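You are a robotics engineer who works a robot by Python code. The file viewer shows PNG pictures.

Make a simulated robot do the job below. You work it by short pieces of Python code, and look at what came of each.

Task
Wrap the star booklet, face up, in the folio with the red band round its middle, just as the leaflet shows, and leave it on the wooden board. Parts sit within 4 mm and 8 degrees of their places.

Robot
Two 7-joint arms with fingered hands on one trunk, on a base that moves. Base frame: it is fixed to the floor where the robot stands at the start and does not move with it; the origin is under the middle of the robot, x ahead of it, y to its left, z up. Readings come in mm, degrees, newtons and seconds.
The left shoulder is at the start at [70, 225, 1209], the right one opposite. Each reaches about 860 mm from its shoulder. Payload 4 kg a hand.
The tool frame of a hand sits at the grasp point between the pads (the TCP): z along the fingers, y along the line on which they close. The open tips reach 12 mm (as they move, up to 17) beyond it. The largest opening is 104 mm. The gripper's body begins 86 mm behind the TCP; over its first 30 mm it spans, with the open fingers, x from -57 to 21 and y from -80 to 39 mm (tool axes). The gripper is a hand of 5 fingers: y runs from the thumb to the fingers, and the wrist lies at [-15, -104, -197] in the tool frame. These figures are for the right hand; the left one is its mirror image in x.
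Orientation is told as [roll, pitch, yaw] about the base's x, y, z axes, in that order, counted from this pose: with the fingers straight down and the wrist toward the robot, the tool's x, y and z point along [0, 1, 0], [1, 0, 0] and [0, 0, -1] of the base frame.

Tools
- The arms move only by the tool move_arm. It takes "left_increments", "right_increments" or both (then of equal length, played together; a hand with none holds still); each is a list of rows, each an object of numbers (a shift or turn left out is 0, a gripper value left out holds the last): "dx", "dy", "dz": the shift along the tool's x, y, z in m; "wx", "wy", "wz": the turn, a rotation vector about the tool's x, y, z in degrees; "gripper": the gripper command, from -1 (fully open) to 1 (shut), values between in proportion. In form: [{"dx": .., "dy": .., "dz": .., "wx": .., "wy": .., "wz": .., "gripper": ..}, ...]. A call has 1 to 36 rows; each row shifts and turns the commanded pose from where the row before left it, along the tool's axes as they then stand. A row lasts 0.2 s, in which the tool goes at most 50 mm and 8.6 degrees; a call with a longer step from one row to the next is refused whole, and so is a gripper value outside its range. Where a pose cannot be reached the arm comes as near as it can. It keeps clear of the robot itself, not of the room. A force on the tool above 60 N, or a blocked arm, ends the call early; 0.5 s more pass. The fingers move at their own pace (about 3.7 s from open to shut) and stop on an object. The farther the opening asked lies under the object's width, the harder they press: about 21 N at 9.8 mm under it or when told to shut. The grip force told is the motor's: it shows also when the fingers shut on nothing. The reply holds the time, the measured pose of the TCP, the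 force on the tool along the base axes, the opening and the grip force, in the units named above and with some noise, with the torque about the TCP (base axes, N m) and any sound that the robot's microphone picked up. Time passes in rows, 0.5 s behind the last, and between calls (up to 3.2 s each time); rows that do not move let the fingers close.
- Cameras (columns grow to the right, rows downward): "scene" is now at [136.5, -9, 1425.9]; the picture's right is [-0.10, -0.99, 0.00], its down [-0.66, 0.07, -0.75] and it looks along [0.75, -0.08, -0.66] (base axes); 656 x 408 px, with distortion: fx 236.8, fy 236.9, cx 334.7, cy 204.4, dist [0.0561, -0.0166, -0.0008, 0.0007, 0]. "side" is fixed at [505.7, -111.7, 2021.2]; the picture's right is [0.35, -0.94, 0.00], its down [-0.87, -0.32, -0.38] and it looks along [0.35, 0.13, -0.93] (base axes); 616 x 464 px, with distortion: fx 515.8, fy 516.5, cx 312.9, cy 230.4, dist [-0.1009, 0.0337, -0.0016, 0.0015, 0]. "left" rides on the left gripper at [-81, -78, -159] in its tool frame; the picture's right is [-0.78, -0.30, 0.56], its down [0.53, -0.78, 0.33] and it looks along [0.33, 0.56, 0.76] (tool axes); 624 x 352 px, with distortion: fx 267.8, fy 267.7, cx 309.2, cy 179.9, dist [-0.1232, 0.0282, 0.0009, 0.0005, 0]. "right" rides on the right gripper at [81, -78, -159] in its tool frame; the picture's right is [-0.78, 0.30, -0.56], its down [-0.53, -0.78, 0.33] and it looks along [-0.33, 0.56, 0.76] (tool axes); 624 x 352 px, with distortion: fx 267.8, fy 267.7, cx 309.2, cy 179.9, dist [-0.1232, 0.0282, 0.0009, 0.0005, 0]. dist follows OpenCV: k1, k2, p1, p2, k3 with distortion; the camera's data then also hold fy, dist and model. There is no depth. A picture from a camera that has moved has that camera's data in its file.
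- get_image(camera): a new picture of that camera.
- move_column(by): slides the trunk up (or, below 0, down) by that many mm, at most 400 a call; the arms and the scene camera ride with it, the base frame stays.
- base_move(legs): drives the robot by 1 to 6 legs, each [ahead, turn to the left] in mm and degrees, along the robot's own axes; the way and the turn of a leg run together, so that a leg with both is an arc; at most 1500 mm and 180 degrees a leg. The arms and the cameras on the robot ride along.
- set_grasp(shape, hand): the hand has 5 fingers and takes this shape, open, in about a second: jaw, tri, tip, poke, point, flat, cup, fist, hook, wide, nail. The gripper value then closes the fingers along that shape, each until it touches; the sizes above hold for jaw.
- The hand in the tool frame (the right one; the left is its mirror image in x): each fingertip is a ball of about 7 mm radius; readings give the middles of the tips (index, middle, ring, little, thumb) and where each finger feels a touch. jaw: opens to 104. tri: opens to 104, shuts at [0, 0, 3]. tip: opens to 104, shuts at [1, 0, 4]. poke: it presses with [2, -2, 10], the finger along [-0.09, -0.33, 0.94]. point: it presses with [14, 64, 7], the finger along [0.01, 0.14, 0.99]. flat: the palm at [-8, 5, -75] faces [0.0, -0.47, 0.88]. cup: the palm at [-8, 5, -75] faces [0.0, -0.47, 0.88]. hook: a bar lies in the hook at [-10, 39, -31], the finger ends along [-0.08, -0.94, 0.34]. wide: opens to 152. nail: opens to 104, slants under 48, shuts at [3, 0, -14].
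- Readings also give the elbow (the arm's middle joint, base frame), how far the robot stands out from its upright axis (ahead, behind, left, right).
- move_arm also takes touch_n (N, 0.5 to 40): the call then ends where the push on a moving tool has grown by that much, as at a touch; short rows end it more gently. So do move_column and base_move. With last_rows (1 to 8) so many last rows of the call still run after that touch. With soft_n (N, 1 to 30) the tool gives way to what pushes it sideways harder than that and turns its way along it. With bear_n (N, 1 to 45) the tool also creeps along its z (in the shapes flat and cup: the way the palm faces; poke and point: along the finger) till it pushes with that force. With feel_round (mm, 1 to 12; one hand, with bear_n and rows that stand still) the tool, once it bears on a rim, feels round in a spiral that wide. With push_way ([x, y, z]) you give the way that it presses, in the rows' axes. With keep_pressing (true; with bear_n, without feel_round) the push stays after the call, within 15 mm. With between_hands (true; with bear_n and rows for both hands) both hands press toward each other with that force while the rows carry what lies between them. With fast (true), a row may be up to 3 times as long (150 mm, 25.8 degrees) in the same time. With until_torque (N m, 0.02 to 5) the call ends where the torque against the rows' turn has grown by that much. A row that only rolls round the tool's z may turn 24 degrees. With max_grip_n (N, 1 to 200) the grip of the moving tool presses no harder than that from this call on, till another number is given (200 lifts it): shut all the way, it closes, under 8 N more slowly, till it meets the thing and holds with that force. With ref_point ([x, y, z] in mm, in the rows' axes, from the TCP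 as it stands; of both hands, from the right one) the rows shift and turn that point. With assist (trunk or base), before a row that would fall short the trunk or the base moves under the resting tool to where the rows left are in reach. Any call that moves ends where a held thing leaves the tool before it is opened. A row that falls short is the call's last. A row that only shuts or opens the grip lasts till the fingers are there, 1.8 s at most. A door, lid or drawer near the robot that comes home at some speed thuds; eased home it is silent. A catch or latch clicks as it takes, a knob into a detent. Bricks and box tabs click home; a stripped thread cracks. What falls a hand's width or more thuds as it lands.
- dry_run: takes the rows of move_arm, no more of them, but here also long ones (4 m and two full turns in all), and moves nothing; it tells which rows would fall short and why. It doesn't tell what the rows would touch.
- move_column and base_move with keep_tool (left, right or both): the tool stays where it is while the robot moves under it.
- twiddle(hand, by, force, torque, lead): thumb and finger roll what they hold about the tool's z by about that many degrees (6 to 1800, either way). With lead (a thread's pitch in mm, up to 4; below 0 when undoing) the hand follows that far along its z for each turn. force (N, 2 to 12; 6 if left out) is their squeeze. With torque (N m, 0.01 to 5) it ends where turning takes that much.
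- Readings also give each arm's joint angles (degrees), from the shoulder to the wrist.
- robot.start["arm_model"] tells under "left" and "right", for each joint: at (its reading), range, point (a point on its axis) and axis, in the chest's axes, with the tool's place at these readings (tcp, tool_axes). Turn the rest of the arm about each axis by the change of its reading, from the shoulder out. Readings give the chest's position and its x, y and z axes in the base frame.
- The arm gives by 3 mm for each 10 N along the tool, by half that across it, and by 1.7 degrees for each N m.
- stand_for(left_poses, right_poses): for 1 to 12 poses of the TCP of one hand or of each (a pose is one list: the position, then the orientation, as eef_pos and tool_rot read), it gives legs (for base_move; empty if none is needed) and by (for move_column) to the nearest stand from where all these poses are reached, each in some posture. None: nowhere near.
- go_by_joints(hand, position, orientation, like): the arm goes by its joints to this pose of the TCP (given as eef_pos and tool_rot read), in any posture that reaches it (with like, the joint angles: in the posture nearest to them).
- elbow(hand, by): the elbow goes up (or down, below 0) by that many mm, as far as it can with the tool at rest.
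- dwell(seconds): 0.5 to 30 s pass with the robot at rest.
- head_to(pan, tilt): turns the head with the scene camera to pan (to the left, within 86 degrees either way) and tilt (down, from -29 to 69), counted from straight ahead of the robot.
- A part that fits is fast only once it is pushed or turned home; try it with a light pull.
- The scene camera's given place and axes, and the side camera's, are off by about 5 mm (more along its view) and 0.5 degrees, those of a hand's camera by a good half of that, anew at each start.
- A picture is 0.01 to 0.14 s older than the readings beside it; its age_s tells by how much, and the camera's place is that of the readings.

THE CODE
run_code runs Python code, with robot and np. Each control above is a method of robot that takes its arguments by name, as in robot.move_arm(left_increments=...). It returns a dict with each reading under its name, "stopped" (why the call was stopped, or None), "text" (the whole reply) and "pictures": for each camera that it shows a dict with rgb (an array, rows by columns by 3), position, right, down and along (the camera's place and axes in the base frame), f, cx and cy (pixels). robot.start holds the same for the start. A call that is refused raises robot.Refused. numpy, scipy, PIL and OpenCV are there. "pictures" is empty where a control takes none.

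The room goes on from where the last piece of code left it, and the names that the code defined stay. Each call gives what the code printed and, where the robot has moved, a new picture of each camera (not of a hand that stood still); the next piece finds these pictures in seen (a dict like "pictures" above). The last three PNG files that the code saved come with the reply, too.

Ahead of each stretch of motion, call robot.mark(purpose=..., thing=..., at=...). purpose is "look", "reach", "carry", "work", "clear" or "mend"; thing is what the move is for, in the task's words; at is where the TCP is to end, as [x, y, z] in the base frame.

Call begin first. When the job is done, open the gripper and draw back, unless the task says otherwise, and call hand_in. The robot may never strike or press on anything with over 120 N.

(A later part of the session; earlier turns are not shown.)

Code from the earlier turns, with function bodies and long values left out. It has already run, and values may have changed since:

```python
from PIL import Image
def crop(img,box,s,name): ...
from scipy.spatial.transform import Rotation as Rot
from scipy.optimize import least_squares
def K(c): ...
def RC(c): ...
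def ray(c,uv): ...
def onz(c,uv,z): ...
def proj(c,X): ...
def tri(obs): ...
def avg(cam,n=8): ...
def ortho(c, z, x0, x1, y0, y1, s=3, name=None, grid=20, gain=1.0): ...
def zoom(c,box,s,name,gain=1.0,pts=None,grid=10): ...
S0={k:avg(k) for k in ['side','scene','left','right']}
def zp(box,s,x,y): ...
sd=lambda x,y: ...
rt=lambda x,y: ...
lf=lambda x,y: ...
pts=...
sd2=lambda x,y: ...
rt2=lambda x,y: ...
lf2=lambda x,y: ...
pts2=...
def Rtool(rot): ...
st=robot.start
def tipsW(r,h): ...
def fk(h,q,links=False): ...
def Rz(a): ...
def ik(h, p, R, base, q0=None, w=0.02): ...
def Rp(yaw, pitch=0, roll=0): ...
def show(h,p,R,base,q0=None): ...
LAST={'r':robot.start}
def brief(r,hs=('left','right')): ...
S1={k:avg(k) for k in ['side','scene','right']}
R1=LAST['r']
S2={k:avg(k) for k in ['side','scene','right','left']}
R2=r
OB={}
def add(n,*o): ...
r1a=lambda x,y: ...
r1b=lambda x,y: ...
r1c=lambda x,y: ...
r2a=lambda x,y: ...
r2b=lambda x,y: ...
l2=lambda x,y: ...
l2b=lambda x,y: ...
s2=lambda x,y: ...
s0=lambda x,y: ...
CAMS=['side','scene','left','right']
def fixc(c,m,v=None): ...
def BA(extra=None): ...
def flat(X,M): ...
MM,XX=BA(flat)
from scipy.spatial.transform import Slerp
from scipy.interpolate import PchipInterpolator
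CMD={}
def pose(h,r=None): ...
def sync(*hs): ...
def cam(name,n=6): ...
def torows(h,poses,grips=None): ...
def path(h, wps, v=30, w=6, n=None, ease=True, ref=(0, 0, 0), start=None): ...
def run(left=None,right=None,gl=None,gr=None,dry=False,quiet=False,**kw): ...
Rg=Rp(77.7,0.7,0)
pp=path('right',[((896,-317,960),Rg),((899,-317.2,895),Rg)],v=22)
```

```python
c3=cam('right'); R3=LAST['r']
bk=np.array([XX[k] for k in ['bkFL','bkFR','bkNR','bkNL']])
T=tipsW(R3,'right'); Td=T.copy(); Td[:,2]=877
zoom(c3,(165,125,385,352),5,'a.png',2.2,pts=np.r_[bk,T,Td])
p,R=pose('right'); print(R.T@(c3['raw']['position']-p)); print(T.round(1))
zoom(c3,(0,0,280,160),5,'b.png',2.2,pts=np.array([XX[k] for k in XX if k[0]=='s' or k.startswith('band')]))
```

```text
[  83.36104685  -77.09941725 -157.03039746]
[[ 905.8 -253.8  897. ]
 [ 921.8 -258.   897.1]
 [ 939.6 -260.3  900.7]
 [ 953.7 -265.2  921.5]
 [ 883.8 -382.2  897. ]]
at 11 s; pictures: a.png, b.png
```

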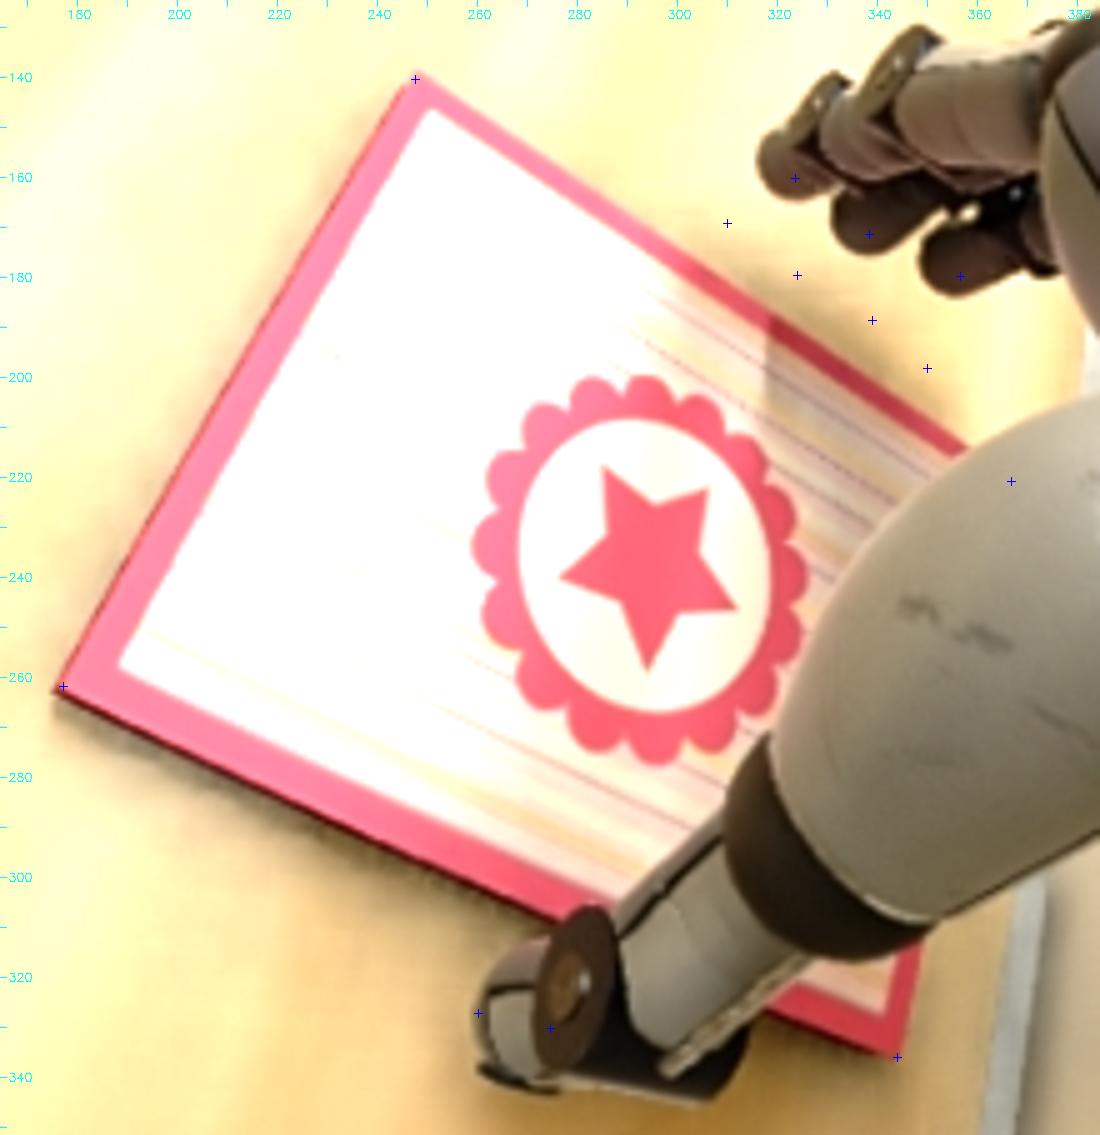

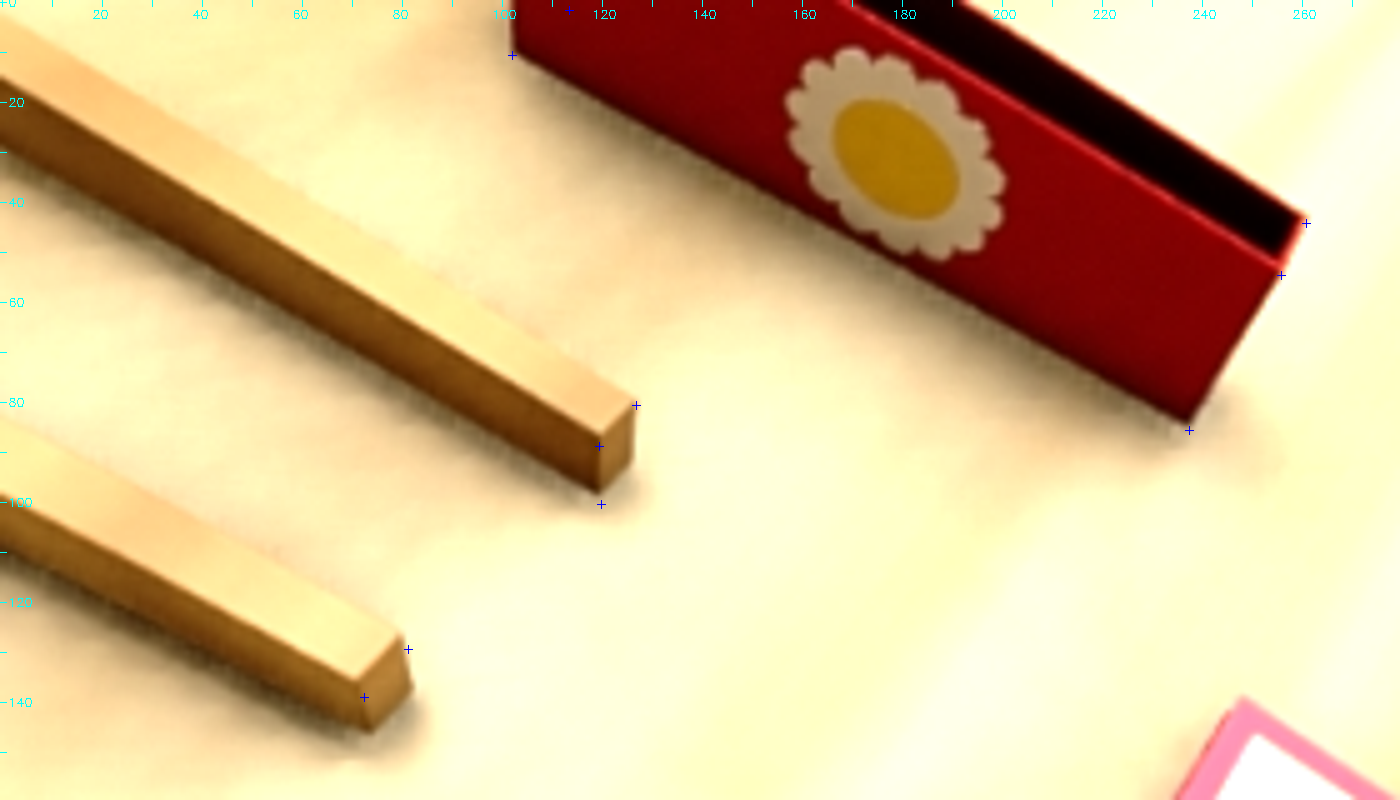

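```python
p,R=CMD['right']
pp=path('right',[(p+[0.8,0.8,-11],None)],n=3,ease=False)+[(p+[0.8,0.8,-11-1.5*i],R) for i in range(1,8)]
r=run(right=pp,gr=1-2*110/152,touch_n=2.0)
print(r['text'][:300]); print(tipsW(r,'right').round(1))
```

```text
t 13.8 stopped stopped in row 10 (right hand): the force on the tool changed by as much as was asked; the commanded pose now lies on the row's line, as far along as the tool got {'right_touch': [None, [-7.8, 64.5, 10.0], None, None, None], "right joints allow a turn about the tool's z of": [190.0, 0.0], 'stopped in row 10 (right hand)': "the force on the tool changed by as much as was asked; the commanded pose now lies on the row's line, as far along as the tool got"}
  right [898.2, -315.6, 877.4] [-0.1, -1.0, 77.5] F [-0.6, 0.2, 0.9] T [0.04, -0.01, -0.03] w 110.7 gf 0.0 wide
    q [65.4, 27.7, -38.6, 28.8, 84.0, -85.4, -88.0] elb [585.9, -368.1, 1101.4] tips [[6.3, 61.8, 0.5], [-10.9, 61.8, 2.1], [-26.6, 62.8, -1.7], [-42.5, 60.6, -20.6], [-0.1, -63.6, 0.3]]
time_s: 13.8
left_eef_pos: [727.3, 141.9, 1172.5]
left_tool_rot: [0.0, 0.0, 0.1]
left_ft_force: [-0.3, -0.5, -0.1]
left_ft_torque: [-0.01, 0.0, -0.03]
left_grip_width: 103.6
left_grip_force: 0.0
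left_shape: jaw
left_fingertips: [[-5.2, 58.5, 2.6], [10.8, 58.8, 4.3], [27.1, 59.7, 0.1], [43.6, 57.8, -
[[ 905.4 -253.9  878. ]
 [ 922.2 -257.6  876.4]
 [ 937.8 -260.1  880.2]
 [ 952.7 -266.   899.1]
 [ 884.5 -377.7  876. ]]
at 14 s; pictures: scene, right, side
```

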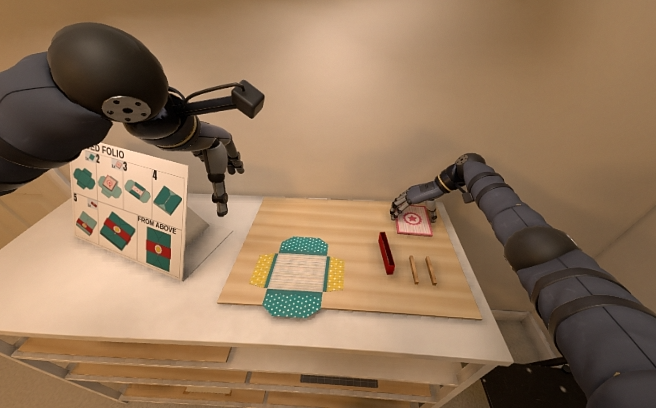

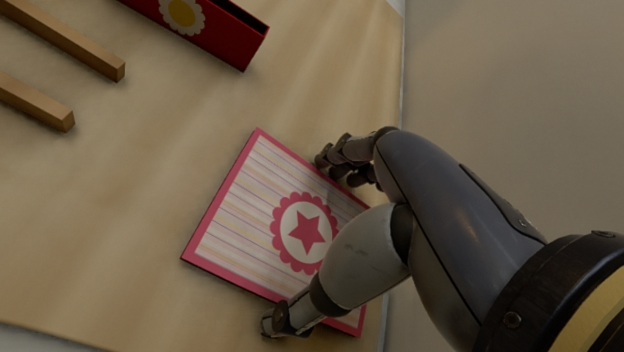

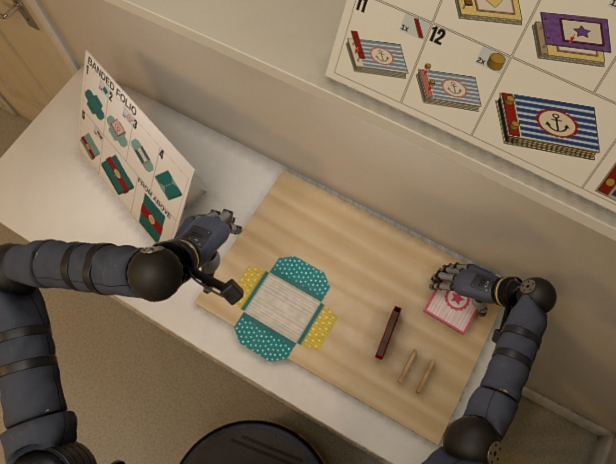

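```python
p,R=CMD['right']
r=run(right=[(p+[0,0,0.8],R),(p+[0,0,1.5],R),(p+[0,0,1.5],R),(p+[0,0,1.5],R)],gr=1-2*95/152,max_grip_n=14)
print(tipsW(r,'right').round(1))
c4=cam('right'); zoom(c4,(165,115,385,352),5,'a.png',2.4)
```

```text
t 15.8 stopped None {'left_mean force': [0.03, -0.28, 0.06], 'right_mean force': [0.31, 1.5, 3.41], 'right_touch': [[6.2, 49.4, 6.1], [-10.8, 48.5, 6.2], None, None, [0.0, -54.1, 4.3]], "right joints allow a turn about the tool's z of": [190.0, 0.0]}
  right [897.6, -315.9, 882.3] [-0.1, -1.0, 77.5] F [0.3, 0.8, 4.2] T [0.06, -0.02, -0.01] w 98.0 gf 4.8 wide
    q [65.6, 27.8, -38.5, 29.1, 84.0, -85.6, -87.7] elb [584.8, -367.9, 1097.6] tips [[6.0, 53.6, 3.3], [-11.0, 54.1, 3.2], [-26.9, 53.6, 0.3], [-43.2, 47.2, -14.3], [0.0, -58.7, 2.1]]
[[ 903.4 -262.2  879.9]
 [ 920.1 -265.4  880.1]
 [ 935.5 -269.4  883. ]
 [ 949.9 -279.4  897.5]
 [ 884.9 -373.2  879.2]]
at 16 s; pictures: scene, right, side, a.png
```

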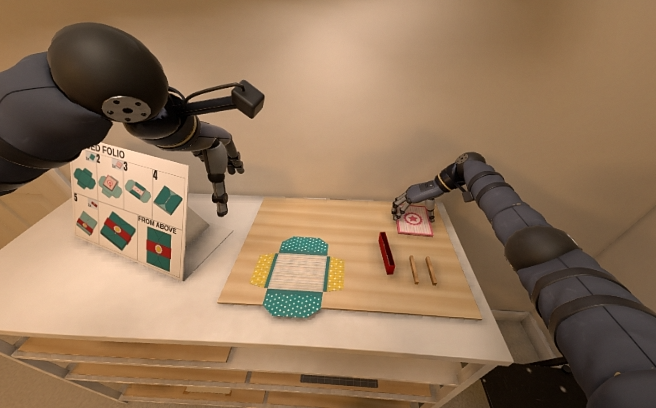

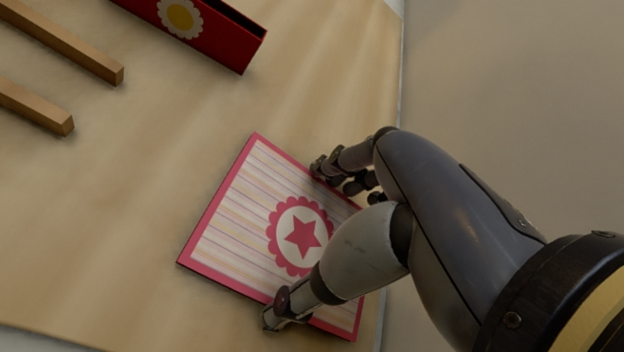

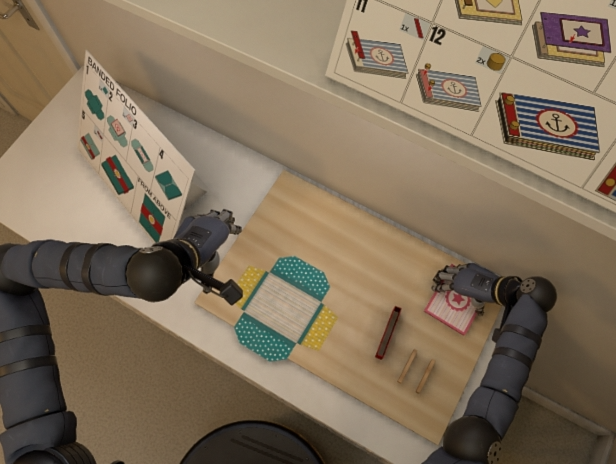

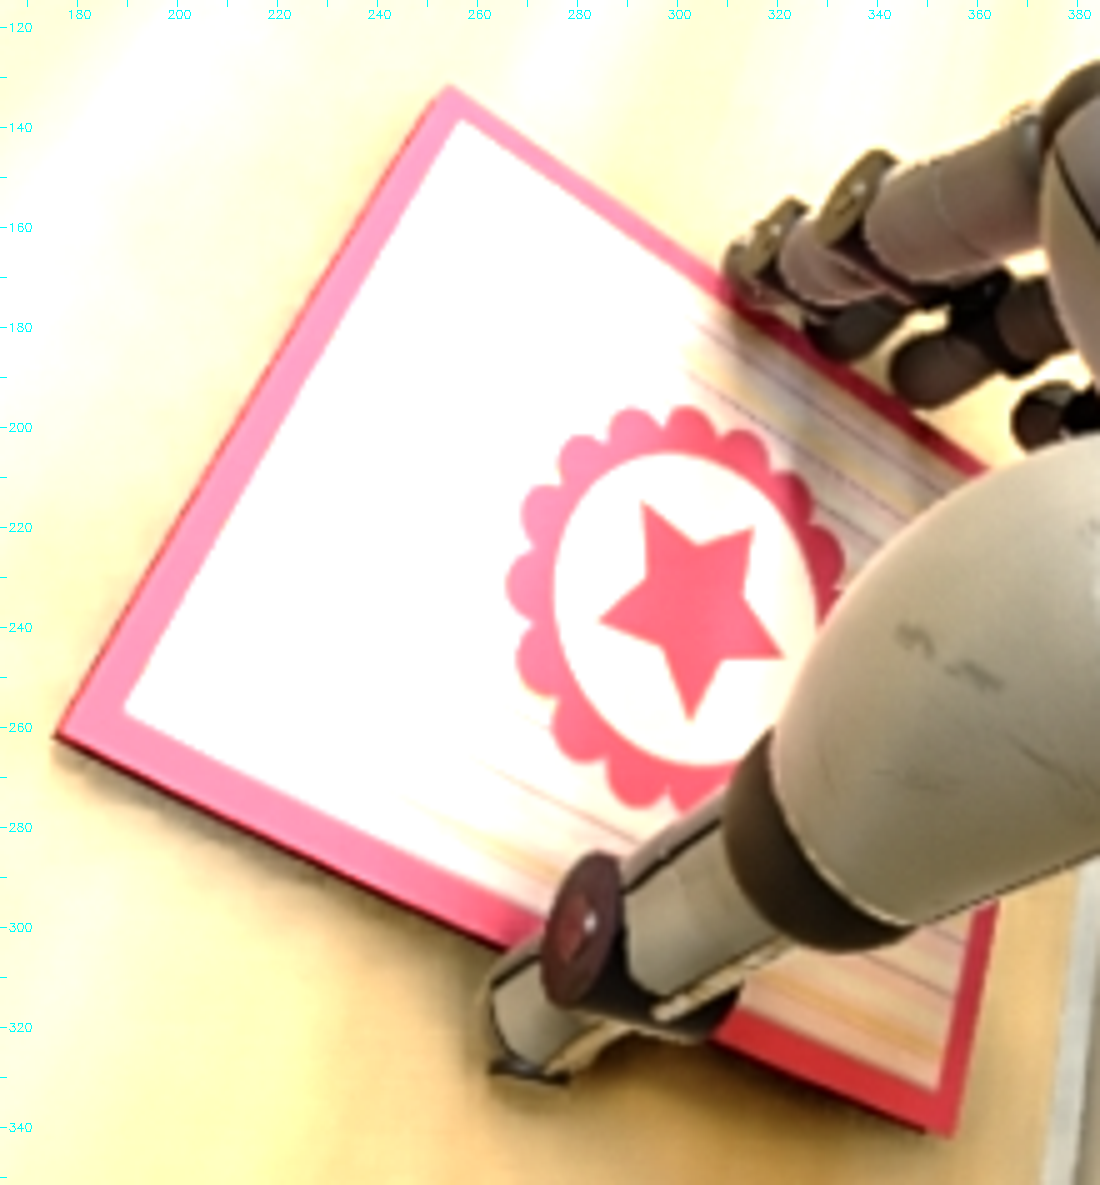

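```python
robot.mark(purpose='carry',thing='star booklet',at=[746,53,883])
p,R=CMD['right']
r=run(right=[(p+[0,0,z],R) for z in (2,5,9,14,20)])
c5=cam('right'); zoom(c5,(165,115,385,352),5,'a.png',2.2)
```

```text
t 17.1 stopped stopped in row 5 (right hand): the held thing left the tool; the commanded pose is now the measured one {"right joints allow a turn about the tool's z of": [190.0, 0.0], 'stopped in row 5 (right hand)': 'the held thing left the tool; the commanded pose is now the measured one'}
  right [898.3, -316.0, 898.4] [-0.1, -0.9, 77.5] F [-1.3, 0.3, 0.4] T [0.03, 0.0, 0.01] w 95.2 gf 0.0 wide
    q [65.8, 29.0, -38.2, 32.5, 83.8, -87.1, -85.0] elb [584.4, -372.9, 1103.6] tips [[6.0, 53.6, 3.3], [-11.4, 54.8, 4.0], [-27.1, 55.0, -0.2], [-43.3, 53.0, -17.3], [0.4, -55.2, 2.5]]
at 17 s; pictures: scene, right, side, a.png
```

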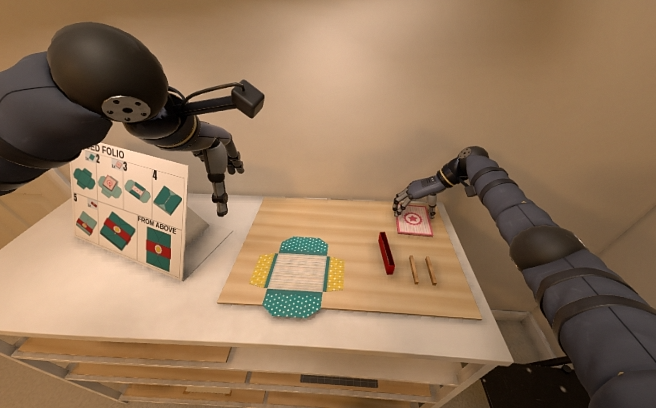

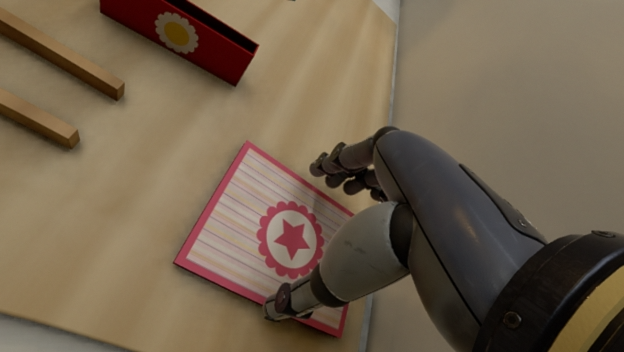

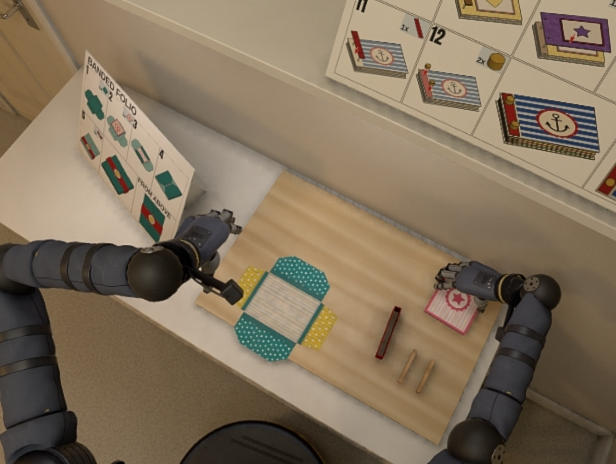

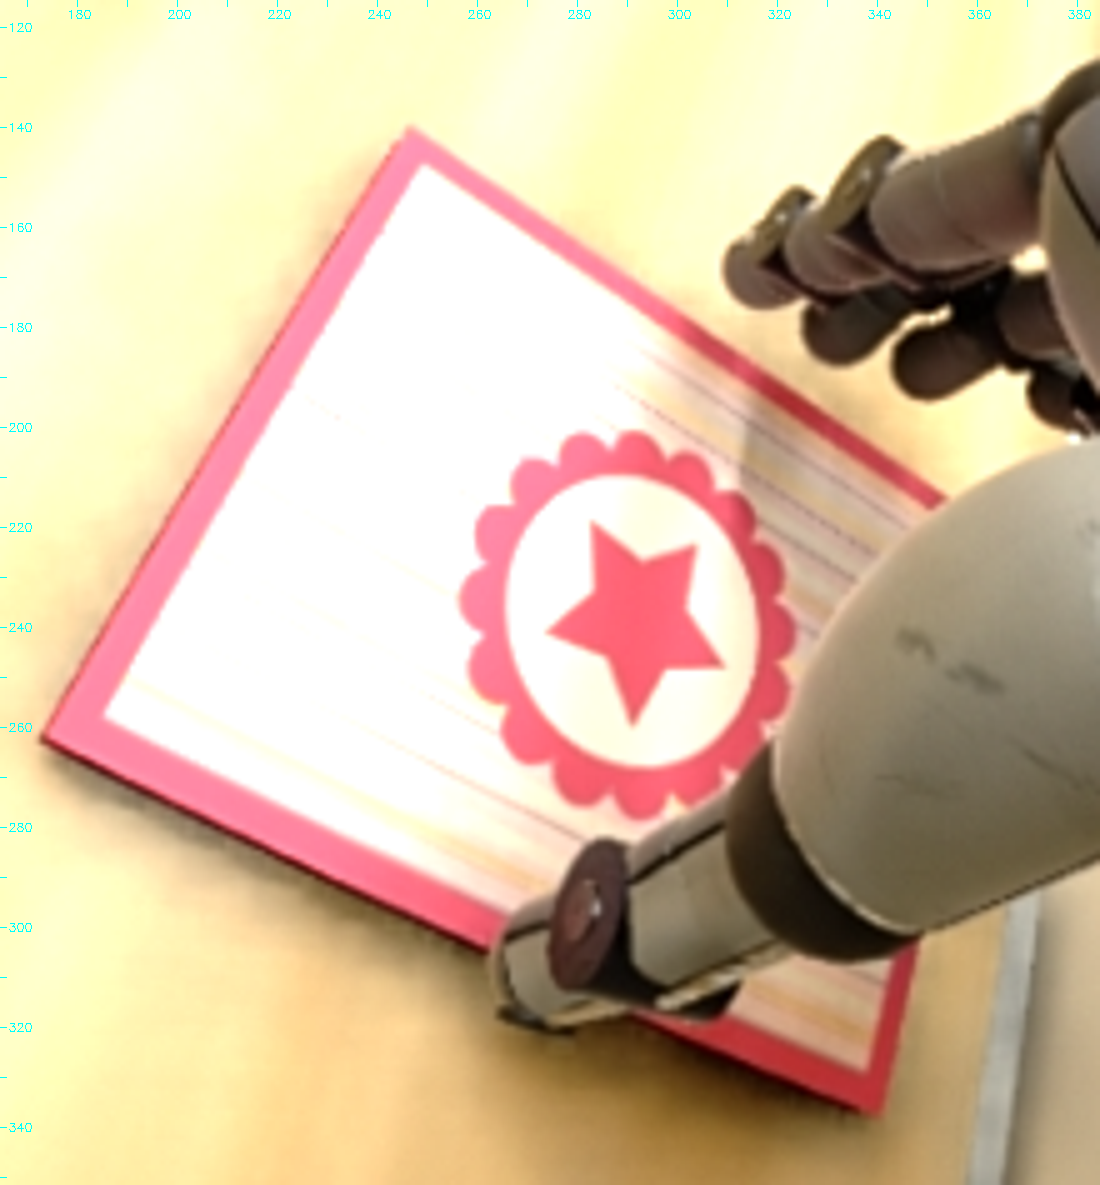

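```python
robot.mark(purpose='mend',thing='star booklet',at=[898,-316,878])
p,R=CMD['right']; Rg=Rp(77.6,1.0,0)
pp=[(p,Rg),(p+[0,0,-3],Rg),(p+[0,0,-9],Rg),(p+[0,0,-14],Rg)]+[(p+[0,0,-14-1.3*i],Rg) for i in range(1,9)]
r=run(right=pp,gr=1-2*107/152,touch_n=3.0); print(tipsW(r,'right').round(1))
p,R=CMD['right']
r=run(right=[(p,R)]*3,gr=1-2*97/152,max_grip_n=3,bear_n=3); print(tipsW(r,'right').round(1))
c5=cam('right'); zoom(c5,(165,115,385,352),5,'a.png',2.2)
```

```text
t 19.9 stopped stopped in row 11 (right hand): the force on the tool changed by as much as was asked; the commanded pose now lies on the row's line, as far along as the tool got {'right_touch': [None, [-7.9, 63.5, 11.1], None, None, None], "right joints allow a turn about the tool's z of": [190.0, 0.0], 'stopped in row 11 (right hand)': "the force on the tool changed by as much as was asked; the commanded pose now lies on the row's line, as far along as the tool got"}
  right [898.5, -315.9, 878.7] [-0.1, -1.0, 77.5] F [1.1, -0.3, 1.2] T [0.03, -0.02, 0.01] w 107.2 gf 0.0 wide
    q [65.2, 27.7, -37.9, 29.2, 83.4, -85.6, -87.8] elb [585.4, -367.3, 1097.3] tips [[5.9, 60.5, 1.7], [-10.0, 61.1, 2.8], [-27.6, 60.5, -0.9], [-42.5, 59.5, -19.5], [-0.1, -60.9, 0.8]]
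[[ 905.8 -255.5  878. ]
 [ 921.5 -258.4  877. ]
 [ 938.5 -262.8  880.7]
 [ 952.8 -267.3  899.3]
 [ 885.4 -375.4  876.8]]
t 21.4 stopped None {'left_mean force': [0.08, 0.2, -0.17], 'right_mean force': [-0.45, 0.4, 3.55], 'right_touch': [[5.6, 50.1, 4.4], [-10.7, 50.3, 4.4], [-27.4, 50.0, 5.0], None, [-0.4, -53.7, 3.1]], "right joints allow a turn about the tool's z of": [190.0, 0.0]}
  right [898.8, -314.5, 879.3] [-0.2, -1.0, 77.5] F [-0.4, 0.8, 3.4] T [0.04, 0.0, 0.0] w 97.3 gf 1.5 wide
    q [65.3, 27.7, -37.9, 29.1, 83.4, -85.6, -87.8] elb [584.5, -366.7, 1098.8] tips [[5.2, 55.0, 4.1], [-11.6, 56.1, 4.5], [-27.8, 53.7, 0.1], [-42.7, 49.3, -14.7], [-0.4, -60.4, 1.6]]
[[ 905.7 -259.6  876.1]
 [ 922.3 -262.2  875.8]
 [ 937.6 -268.1  880.2]
 [ 951.1 -275.9  895. ]
 [ 886.1 -373.5  876.6]]
at 21 s; pictures: scene, right, side, a.png
```

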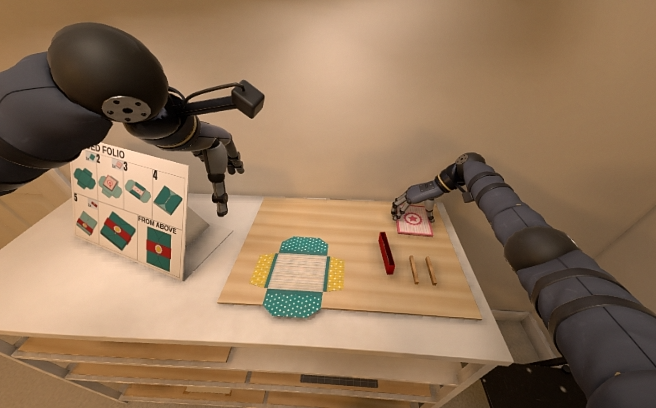

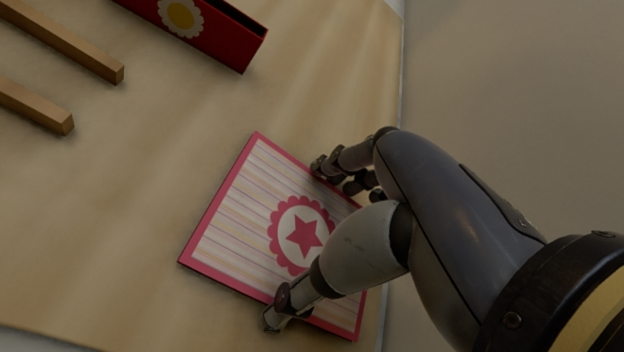

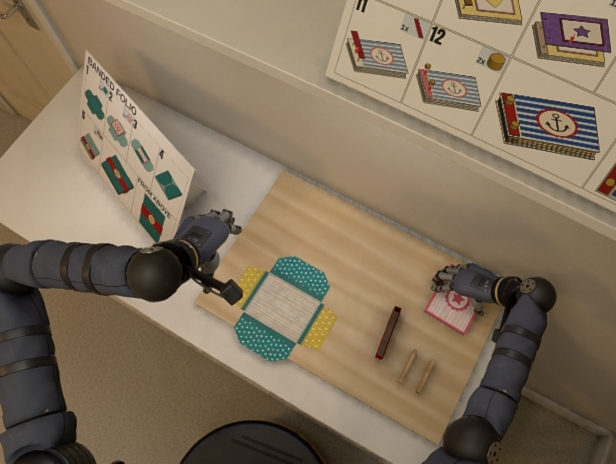

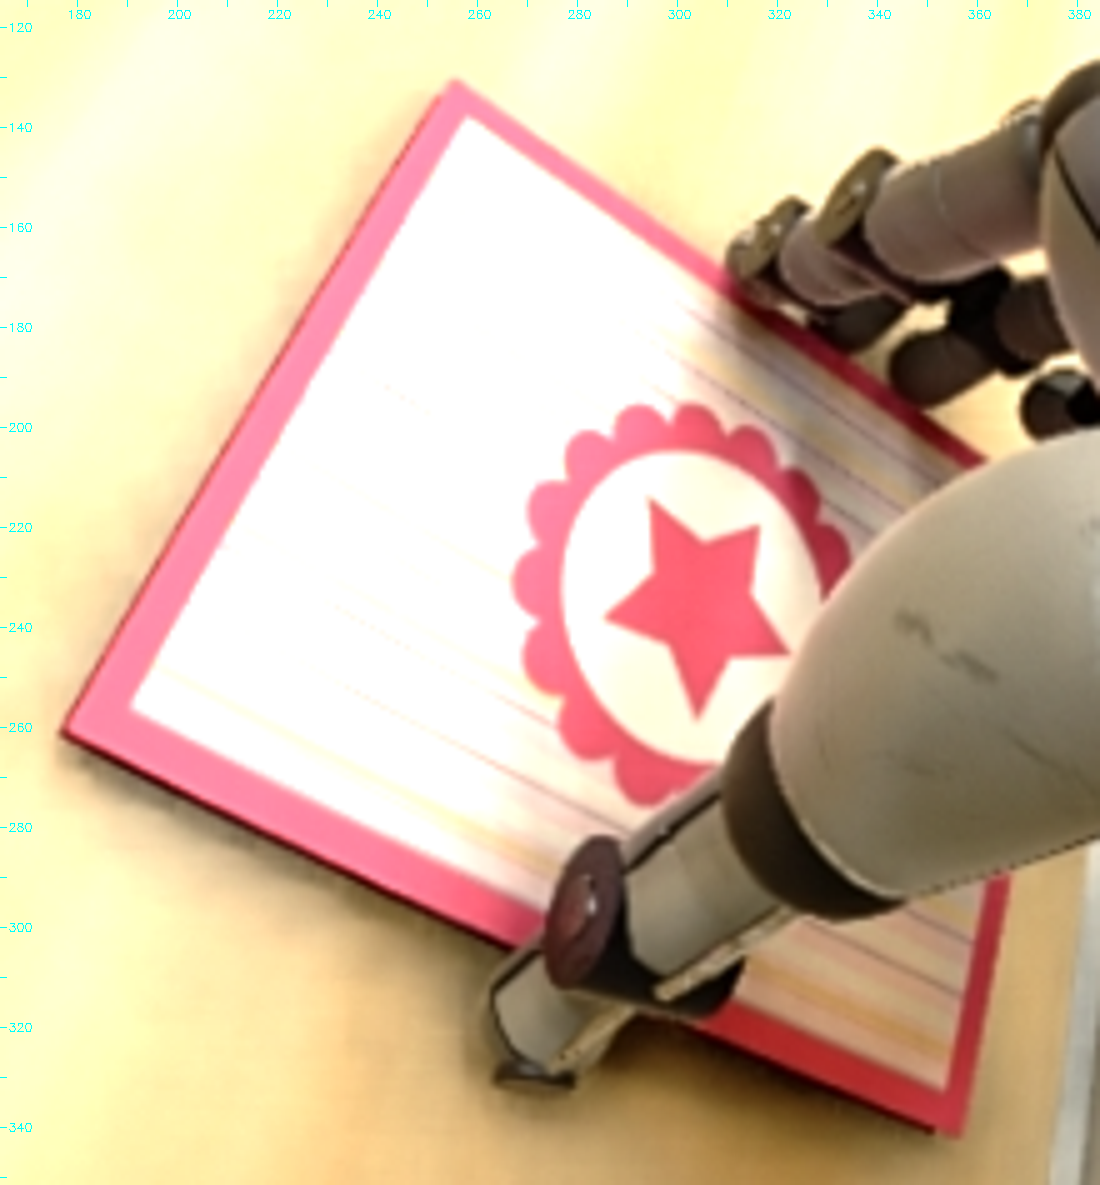

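```python
robot.mark(purpose='carry',thing='star booklet',at=[746,53,883])
sync('right'); p,R=CMD['right']
r=run(right=[(p+[0,0,z],R) for z in (1,2.5,5,8,12)]); print(tipsW(r,'right').round(1))
c5=cam('right'); zoom(c5,(165,115,385,352),5,'a.png',2.2)
```

```text
t 23.1 stopped stopped in row 5 (right hand): the held thing left the tool; the commanded pose is now the measured one {"right joints allow a turn about the tool's z of": [190.0, 0.0], 'stopped in row 5 (right hand)': 'the held thing left the tool; the commanded pose is now the measured one'}
  right [899.0, -316.1, 890.0] [-0.1, -0.9, 77.4] F [-0.1, 0.2, -0.3] T [0.0, 0.0, -0.02] w 95.3 gf 0.1 wide
    q [65.3, 28.5, -37.7, 31.5, 83.3, -86.6, -86.0] elb [584.0, -369.7, 1098.3] tips [[5.8, 52.8, 5.7], [-10.1, 54.9, 3.9], [-27.6, 56.6, -0.3], [-42.1, 51.1, -16.1], [0.7, -56.2, 1.9]]
[[ 904.9 -263.2  885.1]
 [ 920.9 -264.7  887. ]
 [ 938.3 -266.9  891.2]
 [ 951.1 -275.7  907. ]
 [ 886.1 -370.8  887.2]]
at 23 s; pictures: scene, right, side, a.png
```

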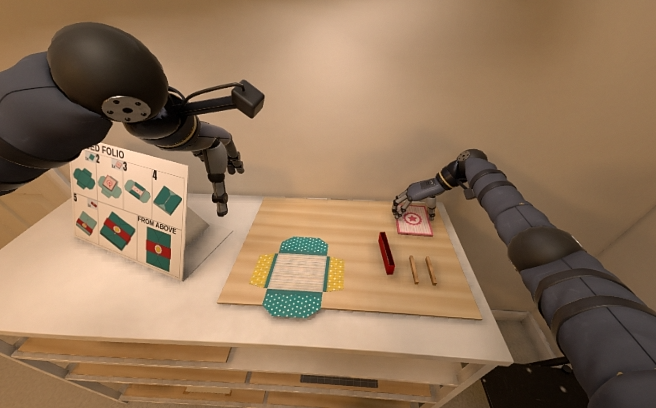

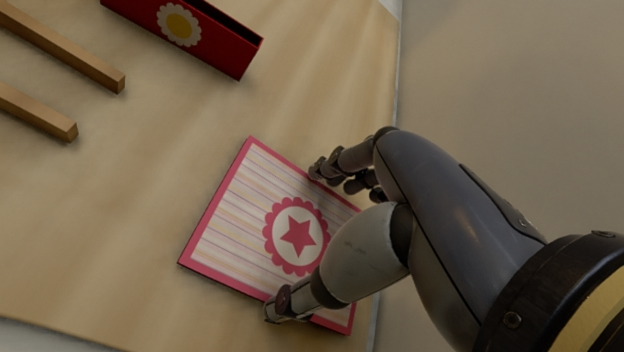

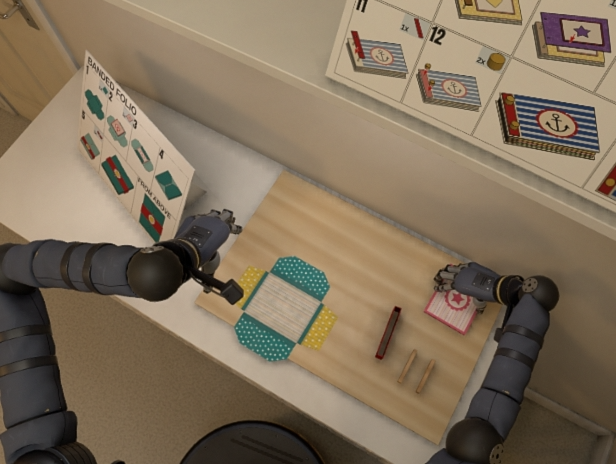

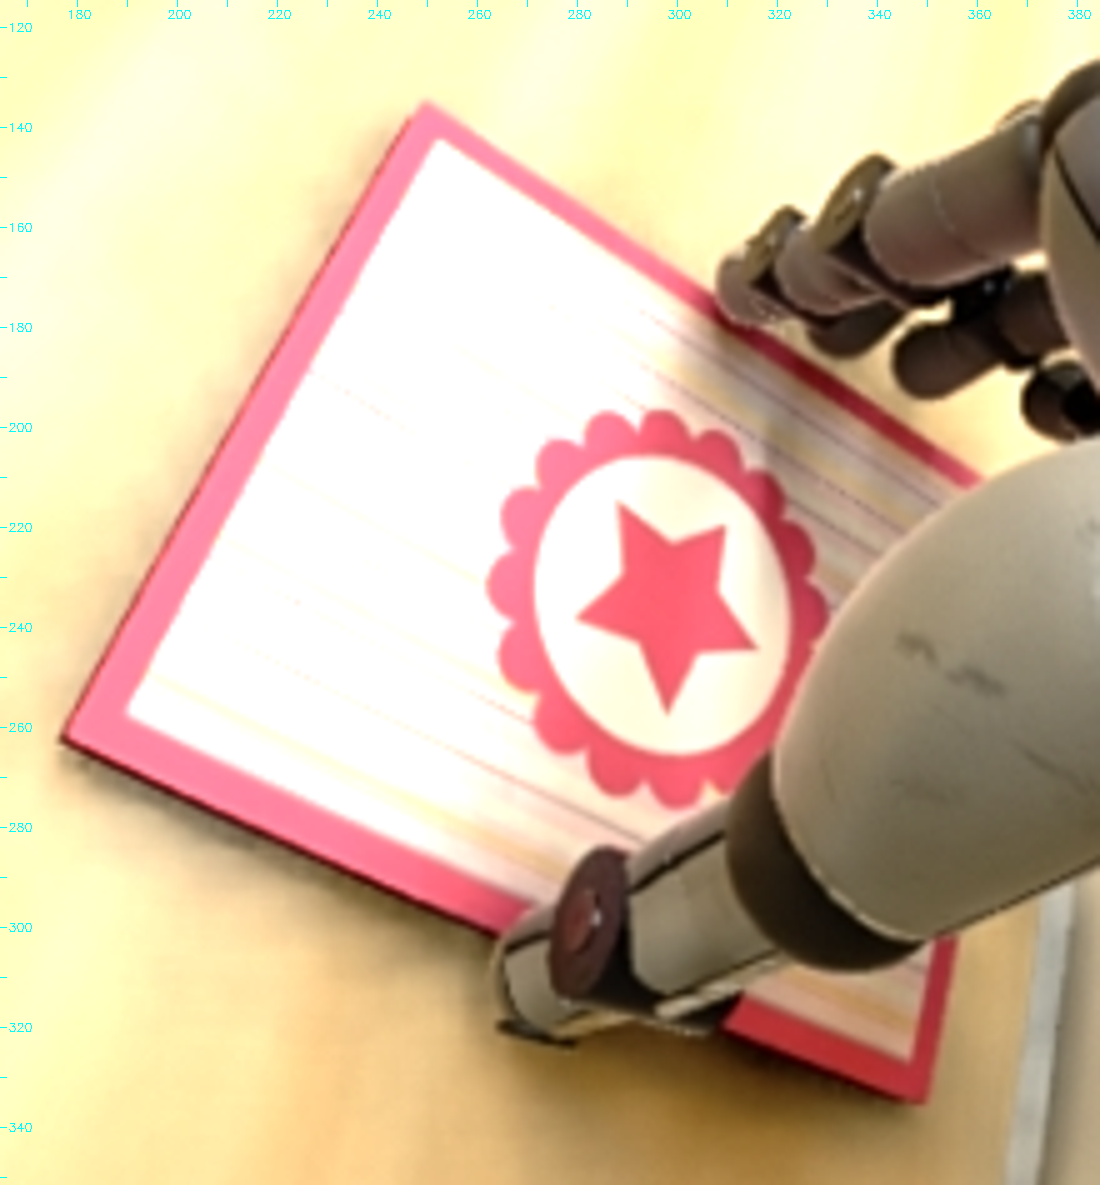

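```python
def toolcam(h,c):
    sx=1 if h=='right' else -1
    d=dict(c['raw'] if 'raw' in c else c); d['position']=np.array([81*sx,-78.3,-158.7])
    d['right']=np.array([-0.7765,0.2965*sx,-0.556*sx]); d['down']=np.array([-0.535*sx,-0.7765,0.333]); d['along']=np.array([-0.3335*sx,0.556,0.7614])
    return fixc(d,MM[h])
def onx(c,uv,x):
    d=ray(c,uv); o=np.array(c['position'],float); return o+d*((x-o[0])/d[:,0:1])
tc=toolcam('right',c5)
g=np.array([[0,y,z] for y in range(-70,-20,10) for z in range(-60,20,10)])
a=zoom(toolcam('right',c5),(255,260,365,345),7,'a.png',2.6,pts=g)
b=zoom(toolcam('right',c4),(255,260,365,345),7,'a.png',2.6,pts=g)
Image.fromarray(np.hstack([a,b])).save('a.png')
g=np.array([[6,y,z] for y in range(30,70,10) for z in range(-50,20,10)])
a=zoom(toolcam('right',c5),(300,120,410,205),7,'b.png',3,pts=g)
b=zoom(toolcam('right',c4),(300,120,410,205),7,'b.png',3,pts=g)
Image.fromarray(np.hstack([a,b])).save('b.png')
sc=cam('scene',10); zoom(sc,(380,165,460,245),14,'c.png',1.6,pts=tipsW(LAST['r'],'right'))
print(proj(tc,[[0,-56,2],[0,-70,10],[6,53.5,4],[6,60,10]]))
```

```text
[[274.03076155 311.78237565]
 [260.14163452 333.62907808]
 [315.21448403 171.36573435]
 [313.32098765 168.08427681]]
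at 23 s; pictures: a.png, b.png, c.png
```

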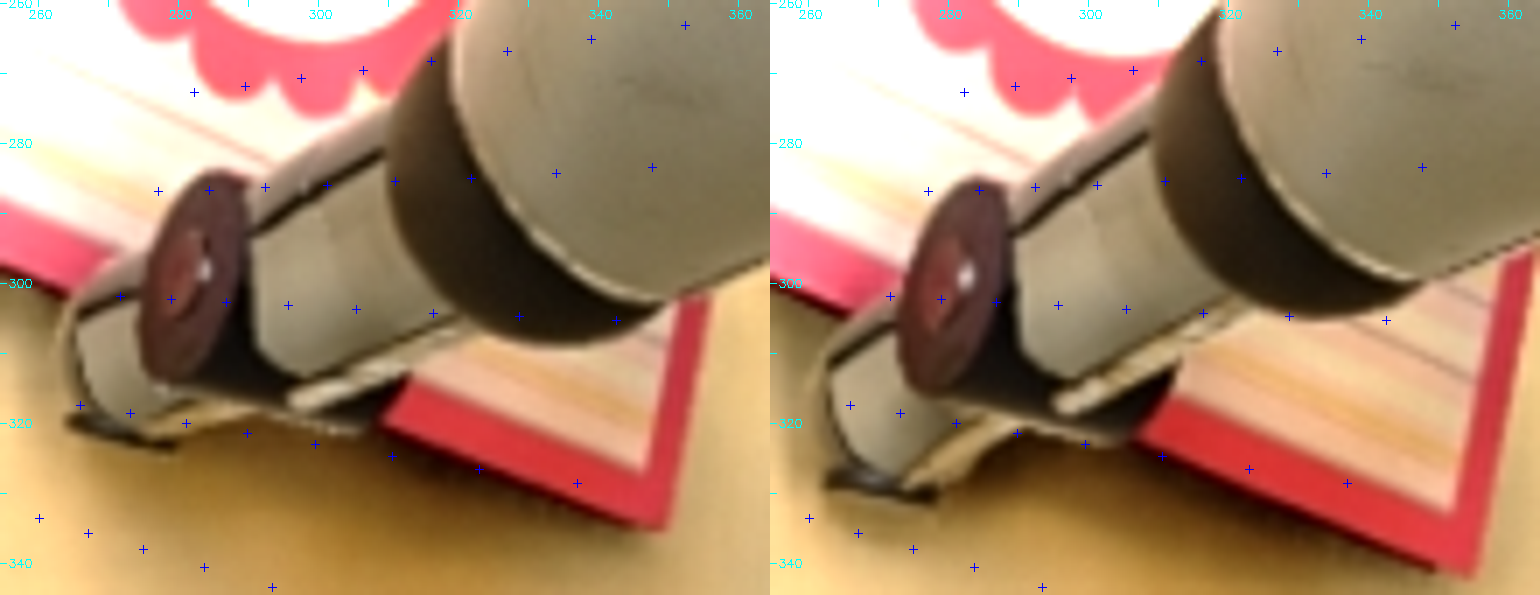

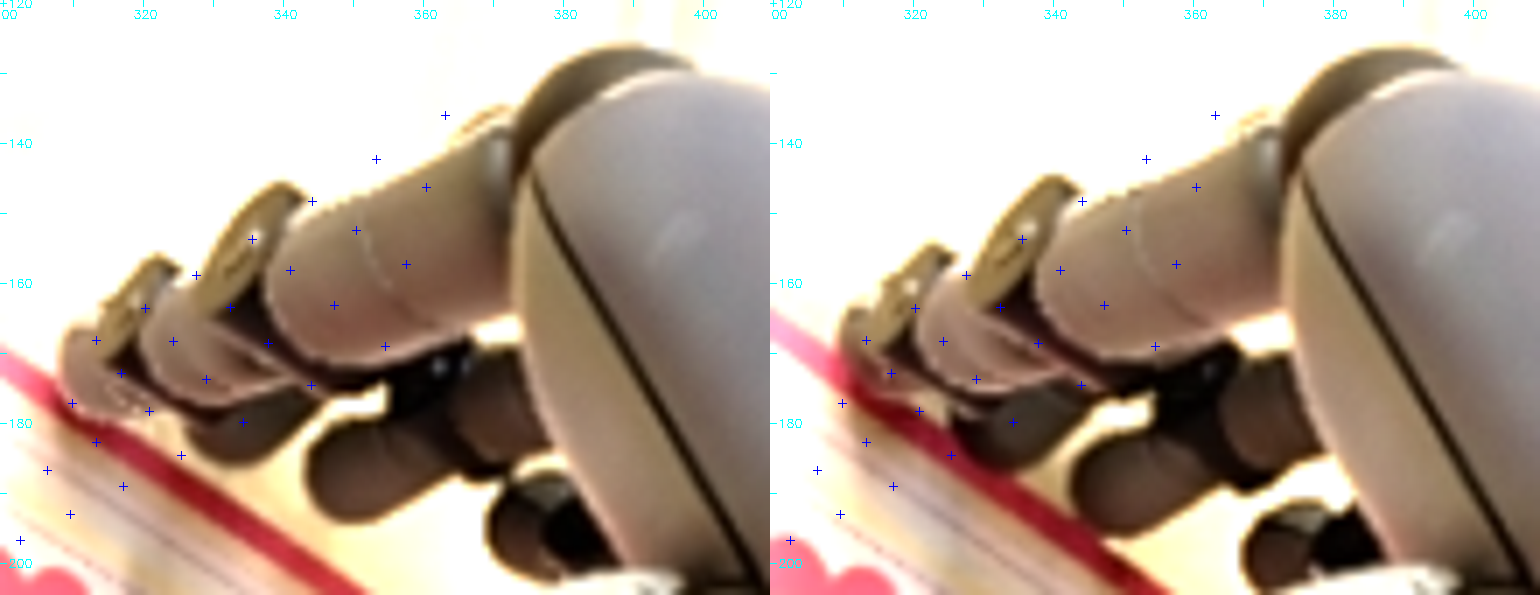

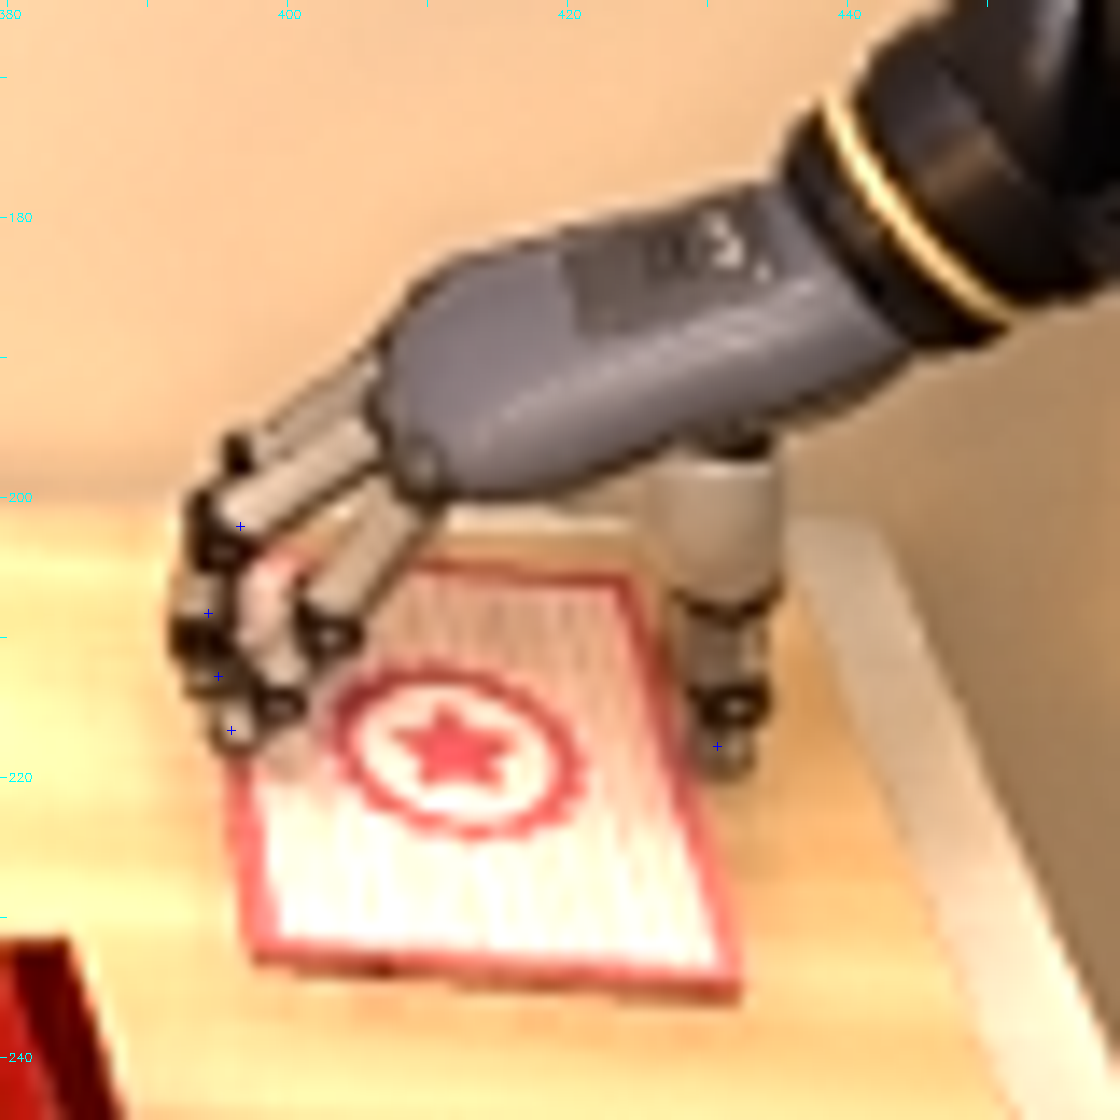

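```python
tc=toolcam('right',c5); p,R=pose('right')
def wcam(h,c,r=None):
    t=toolcam(h,c); p,R=pose(h,r); d=dict(t); d['position']=p+R@t['position']
    for k in ('right','down','along'): d[k]=R@t[k]
    return d
Q=onz(wcam('right',c5),[zp((165,115),5,*u) for u in [(425,99),(62,734),(927,1104)]],875.4)
ctr=(Q[0]+Q[2])/2; a1=np.degrees(np.arctan2(*(Q[0]-Q[1])[1::-1])); a2=np.degrees(np.arctan2(*(Q[2]-Q[1])[1::-1]))+90
print(Q.round(1),ctr,a1,a2,np.linalg.norm(Q[0]-Q[1]),np.linalg.norm(Q[2]-Q[1]))
robot.mark(purpose='mend',thing='star booklet',at=[898,-316,878])
Rg=Rp((a1+a2)/2,0.6,-8)
g0=np.array([ctr[0]-1.5,ctr[1]+0.3,885])
pp=[(p+[0,0,1],Rp(77.5,.8,-3)),(g0+[0,0,4],Rg),(g0,Rg)]+[(g0+[0,0,-1.3*i],Rg) for i in range(1,10)]
r=run(right=pp,gr=1-2*108/152,touch_n=3.0); print(tipsW(r,'right').round(1))
p,R=CMD['right']
r=run(right=[(p,R)]*3,gr=1-2*95/152,max_grip_n=5,bear_n=4); print(tipsW(r,'right').round(1)); sync('right')
c5=cam('right'); zoom(c5,(165,115,385,352),5,'a.png',2.2)
```

```text
[[ 847.4 -248.   875.4]
 [ 825.2 -352.4  875.4]
 [ 960.3 -380.2  875.4]] [ 903.82705127 -314.09787228  875.4       ] 78.0423846760456 78.36509485695265 106.71326355162196 137.8794733697964
t 25.9 stopped stopped in row 11 (right hand): the force on the tool changed by as much as was asked; the commanded pose now lies on the row's line, as far along as the tool got {'right_touch': [None, [-6.9, 64.0, 9.9], None, None, None], "right joints allow a turn about the tool's z of": [210.0, -20.0], 'stopped in row 11 (right hand)': "the force on the tool changed by as much as was asked; the commanded pose now lies on the row's line, as far along as the tool got"}
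  right [900.4, -314.5, 877.4] [-8.1, -0.7, 78.2] F [0.7, -0.6, 1.1] T [0.05, -0.02, -0.02] w 119.8 gf 0.1 wide
    q [57.8, 32.5, -35.7, 45.1, 82.9, -79.9, -85.0] elb [559.6, -391.2, 1072.7] tips [[7.5, 62.8, 0.5], [-10.4, 60.9, 3.3], [-26.7, 62.2, -1.0], [-43.0, 58.1, -20.1], [0.4, -60.3, 0.2]]
[[ 906.  -251.5  876.6]
 [ 923.4 -257.1  876.3]
 [ 938.8 -259.1  882.9]
 [ 951.1 -266.1  904.1]
 [ 887.7 -373.4  876.4]]
t 27.8 stopped None {'left_mean force': [-0.29, -0.2, 0.1], 'right_mean force': [-0.33, 0.28, 3.73], 'right_touch': [[5.6, 51.4, 3.1], [-8.1, 57.2, 9.2], None, None, [1.1, -54.8, 1.5]], "right joints allow a turn about the tool's z of": [210.0, -20.0]}
  right [901.4, -314.6, 878.6] [-8.1, -0.9, 78.3] F [-0.3, 0.2, 3.3] T [0.02, -0.01, 0.03] w 100.2 gf 4.4 wide
    q [57.8, 32.5, -35.6, 45.1, 83.1, -79.9, -85.1] elb [559.6, -391.2, 1072.7] tips [[6.7, 56.2, 2.7], [-10.8, 55.8, 4.2], [-27.5, 50.2, -0.4], [-42.1, 50.2, -14.3], [-0.1, -60.6, 1.4]]
[[ 906.7 -258.3  875.9]
 [ 923.8 -262.2  876.8]
 [ 938.2 -271.   883.7]
 [ 950.4 -273.8  899.5]
 [ 889.4 -374.   876.3]]
at 28 s; pictures: scene, right, side, a.png
```

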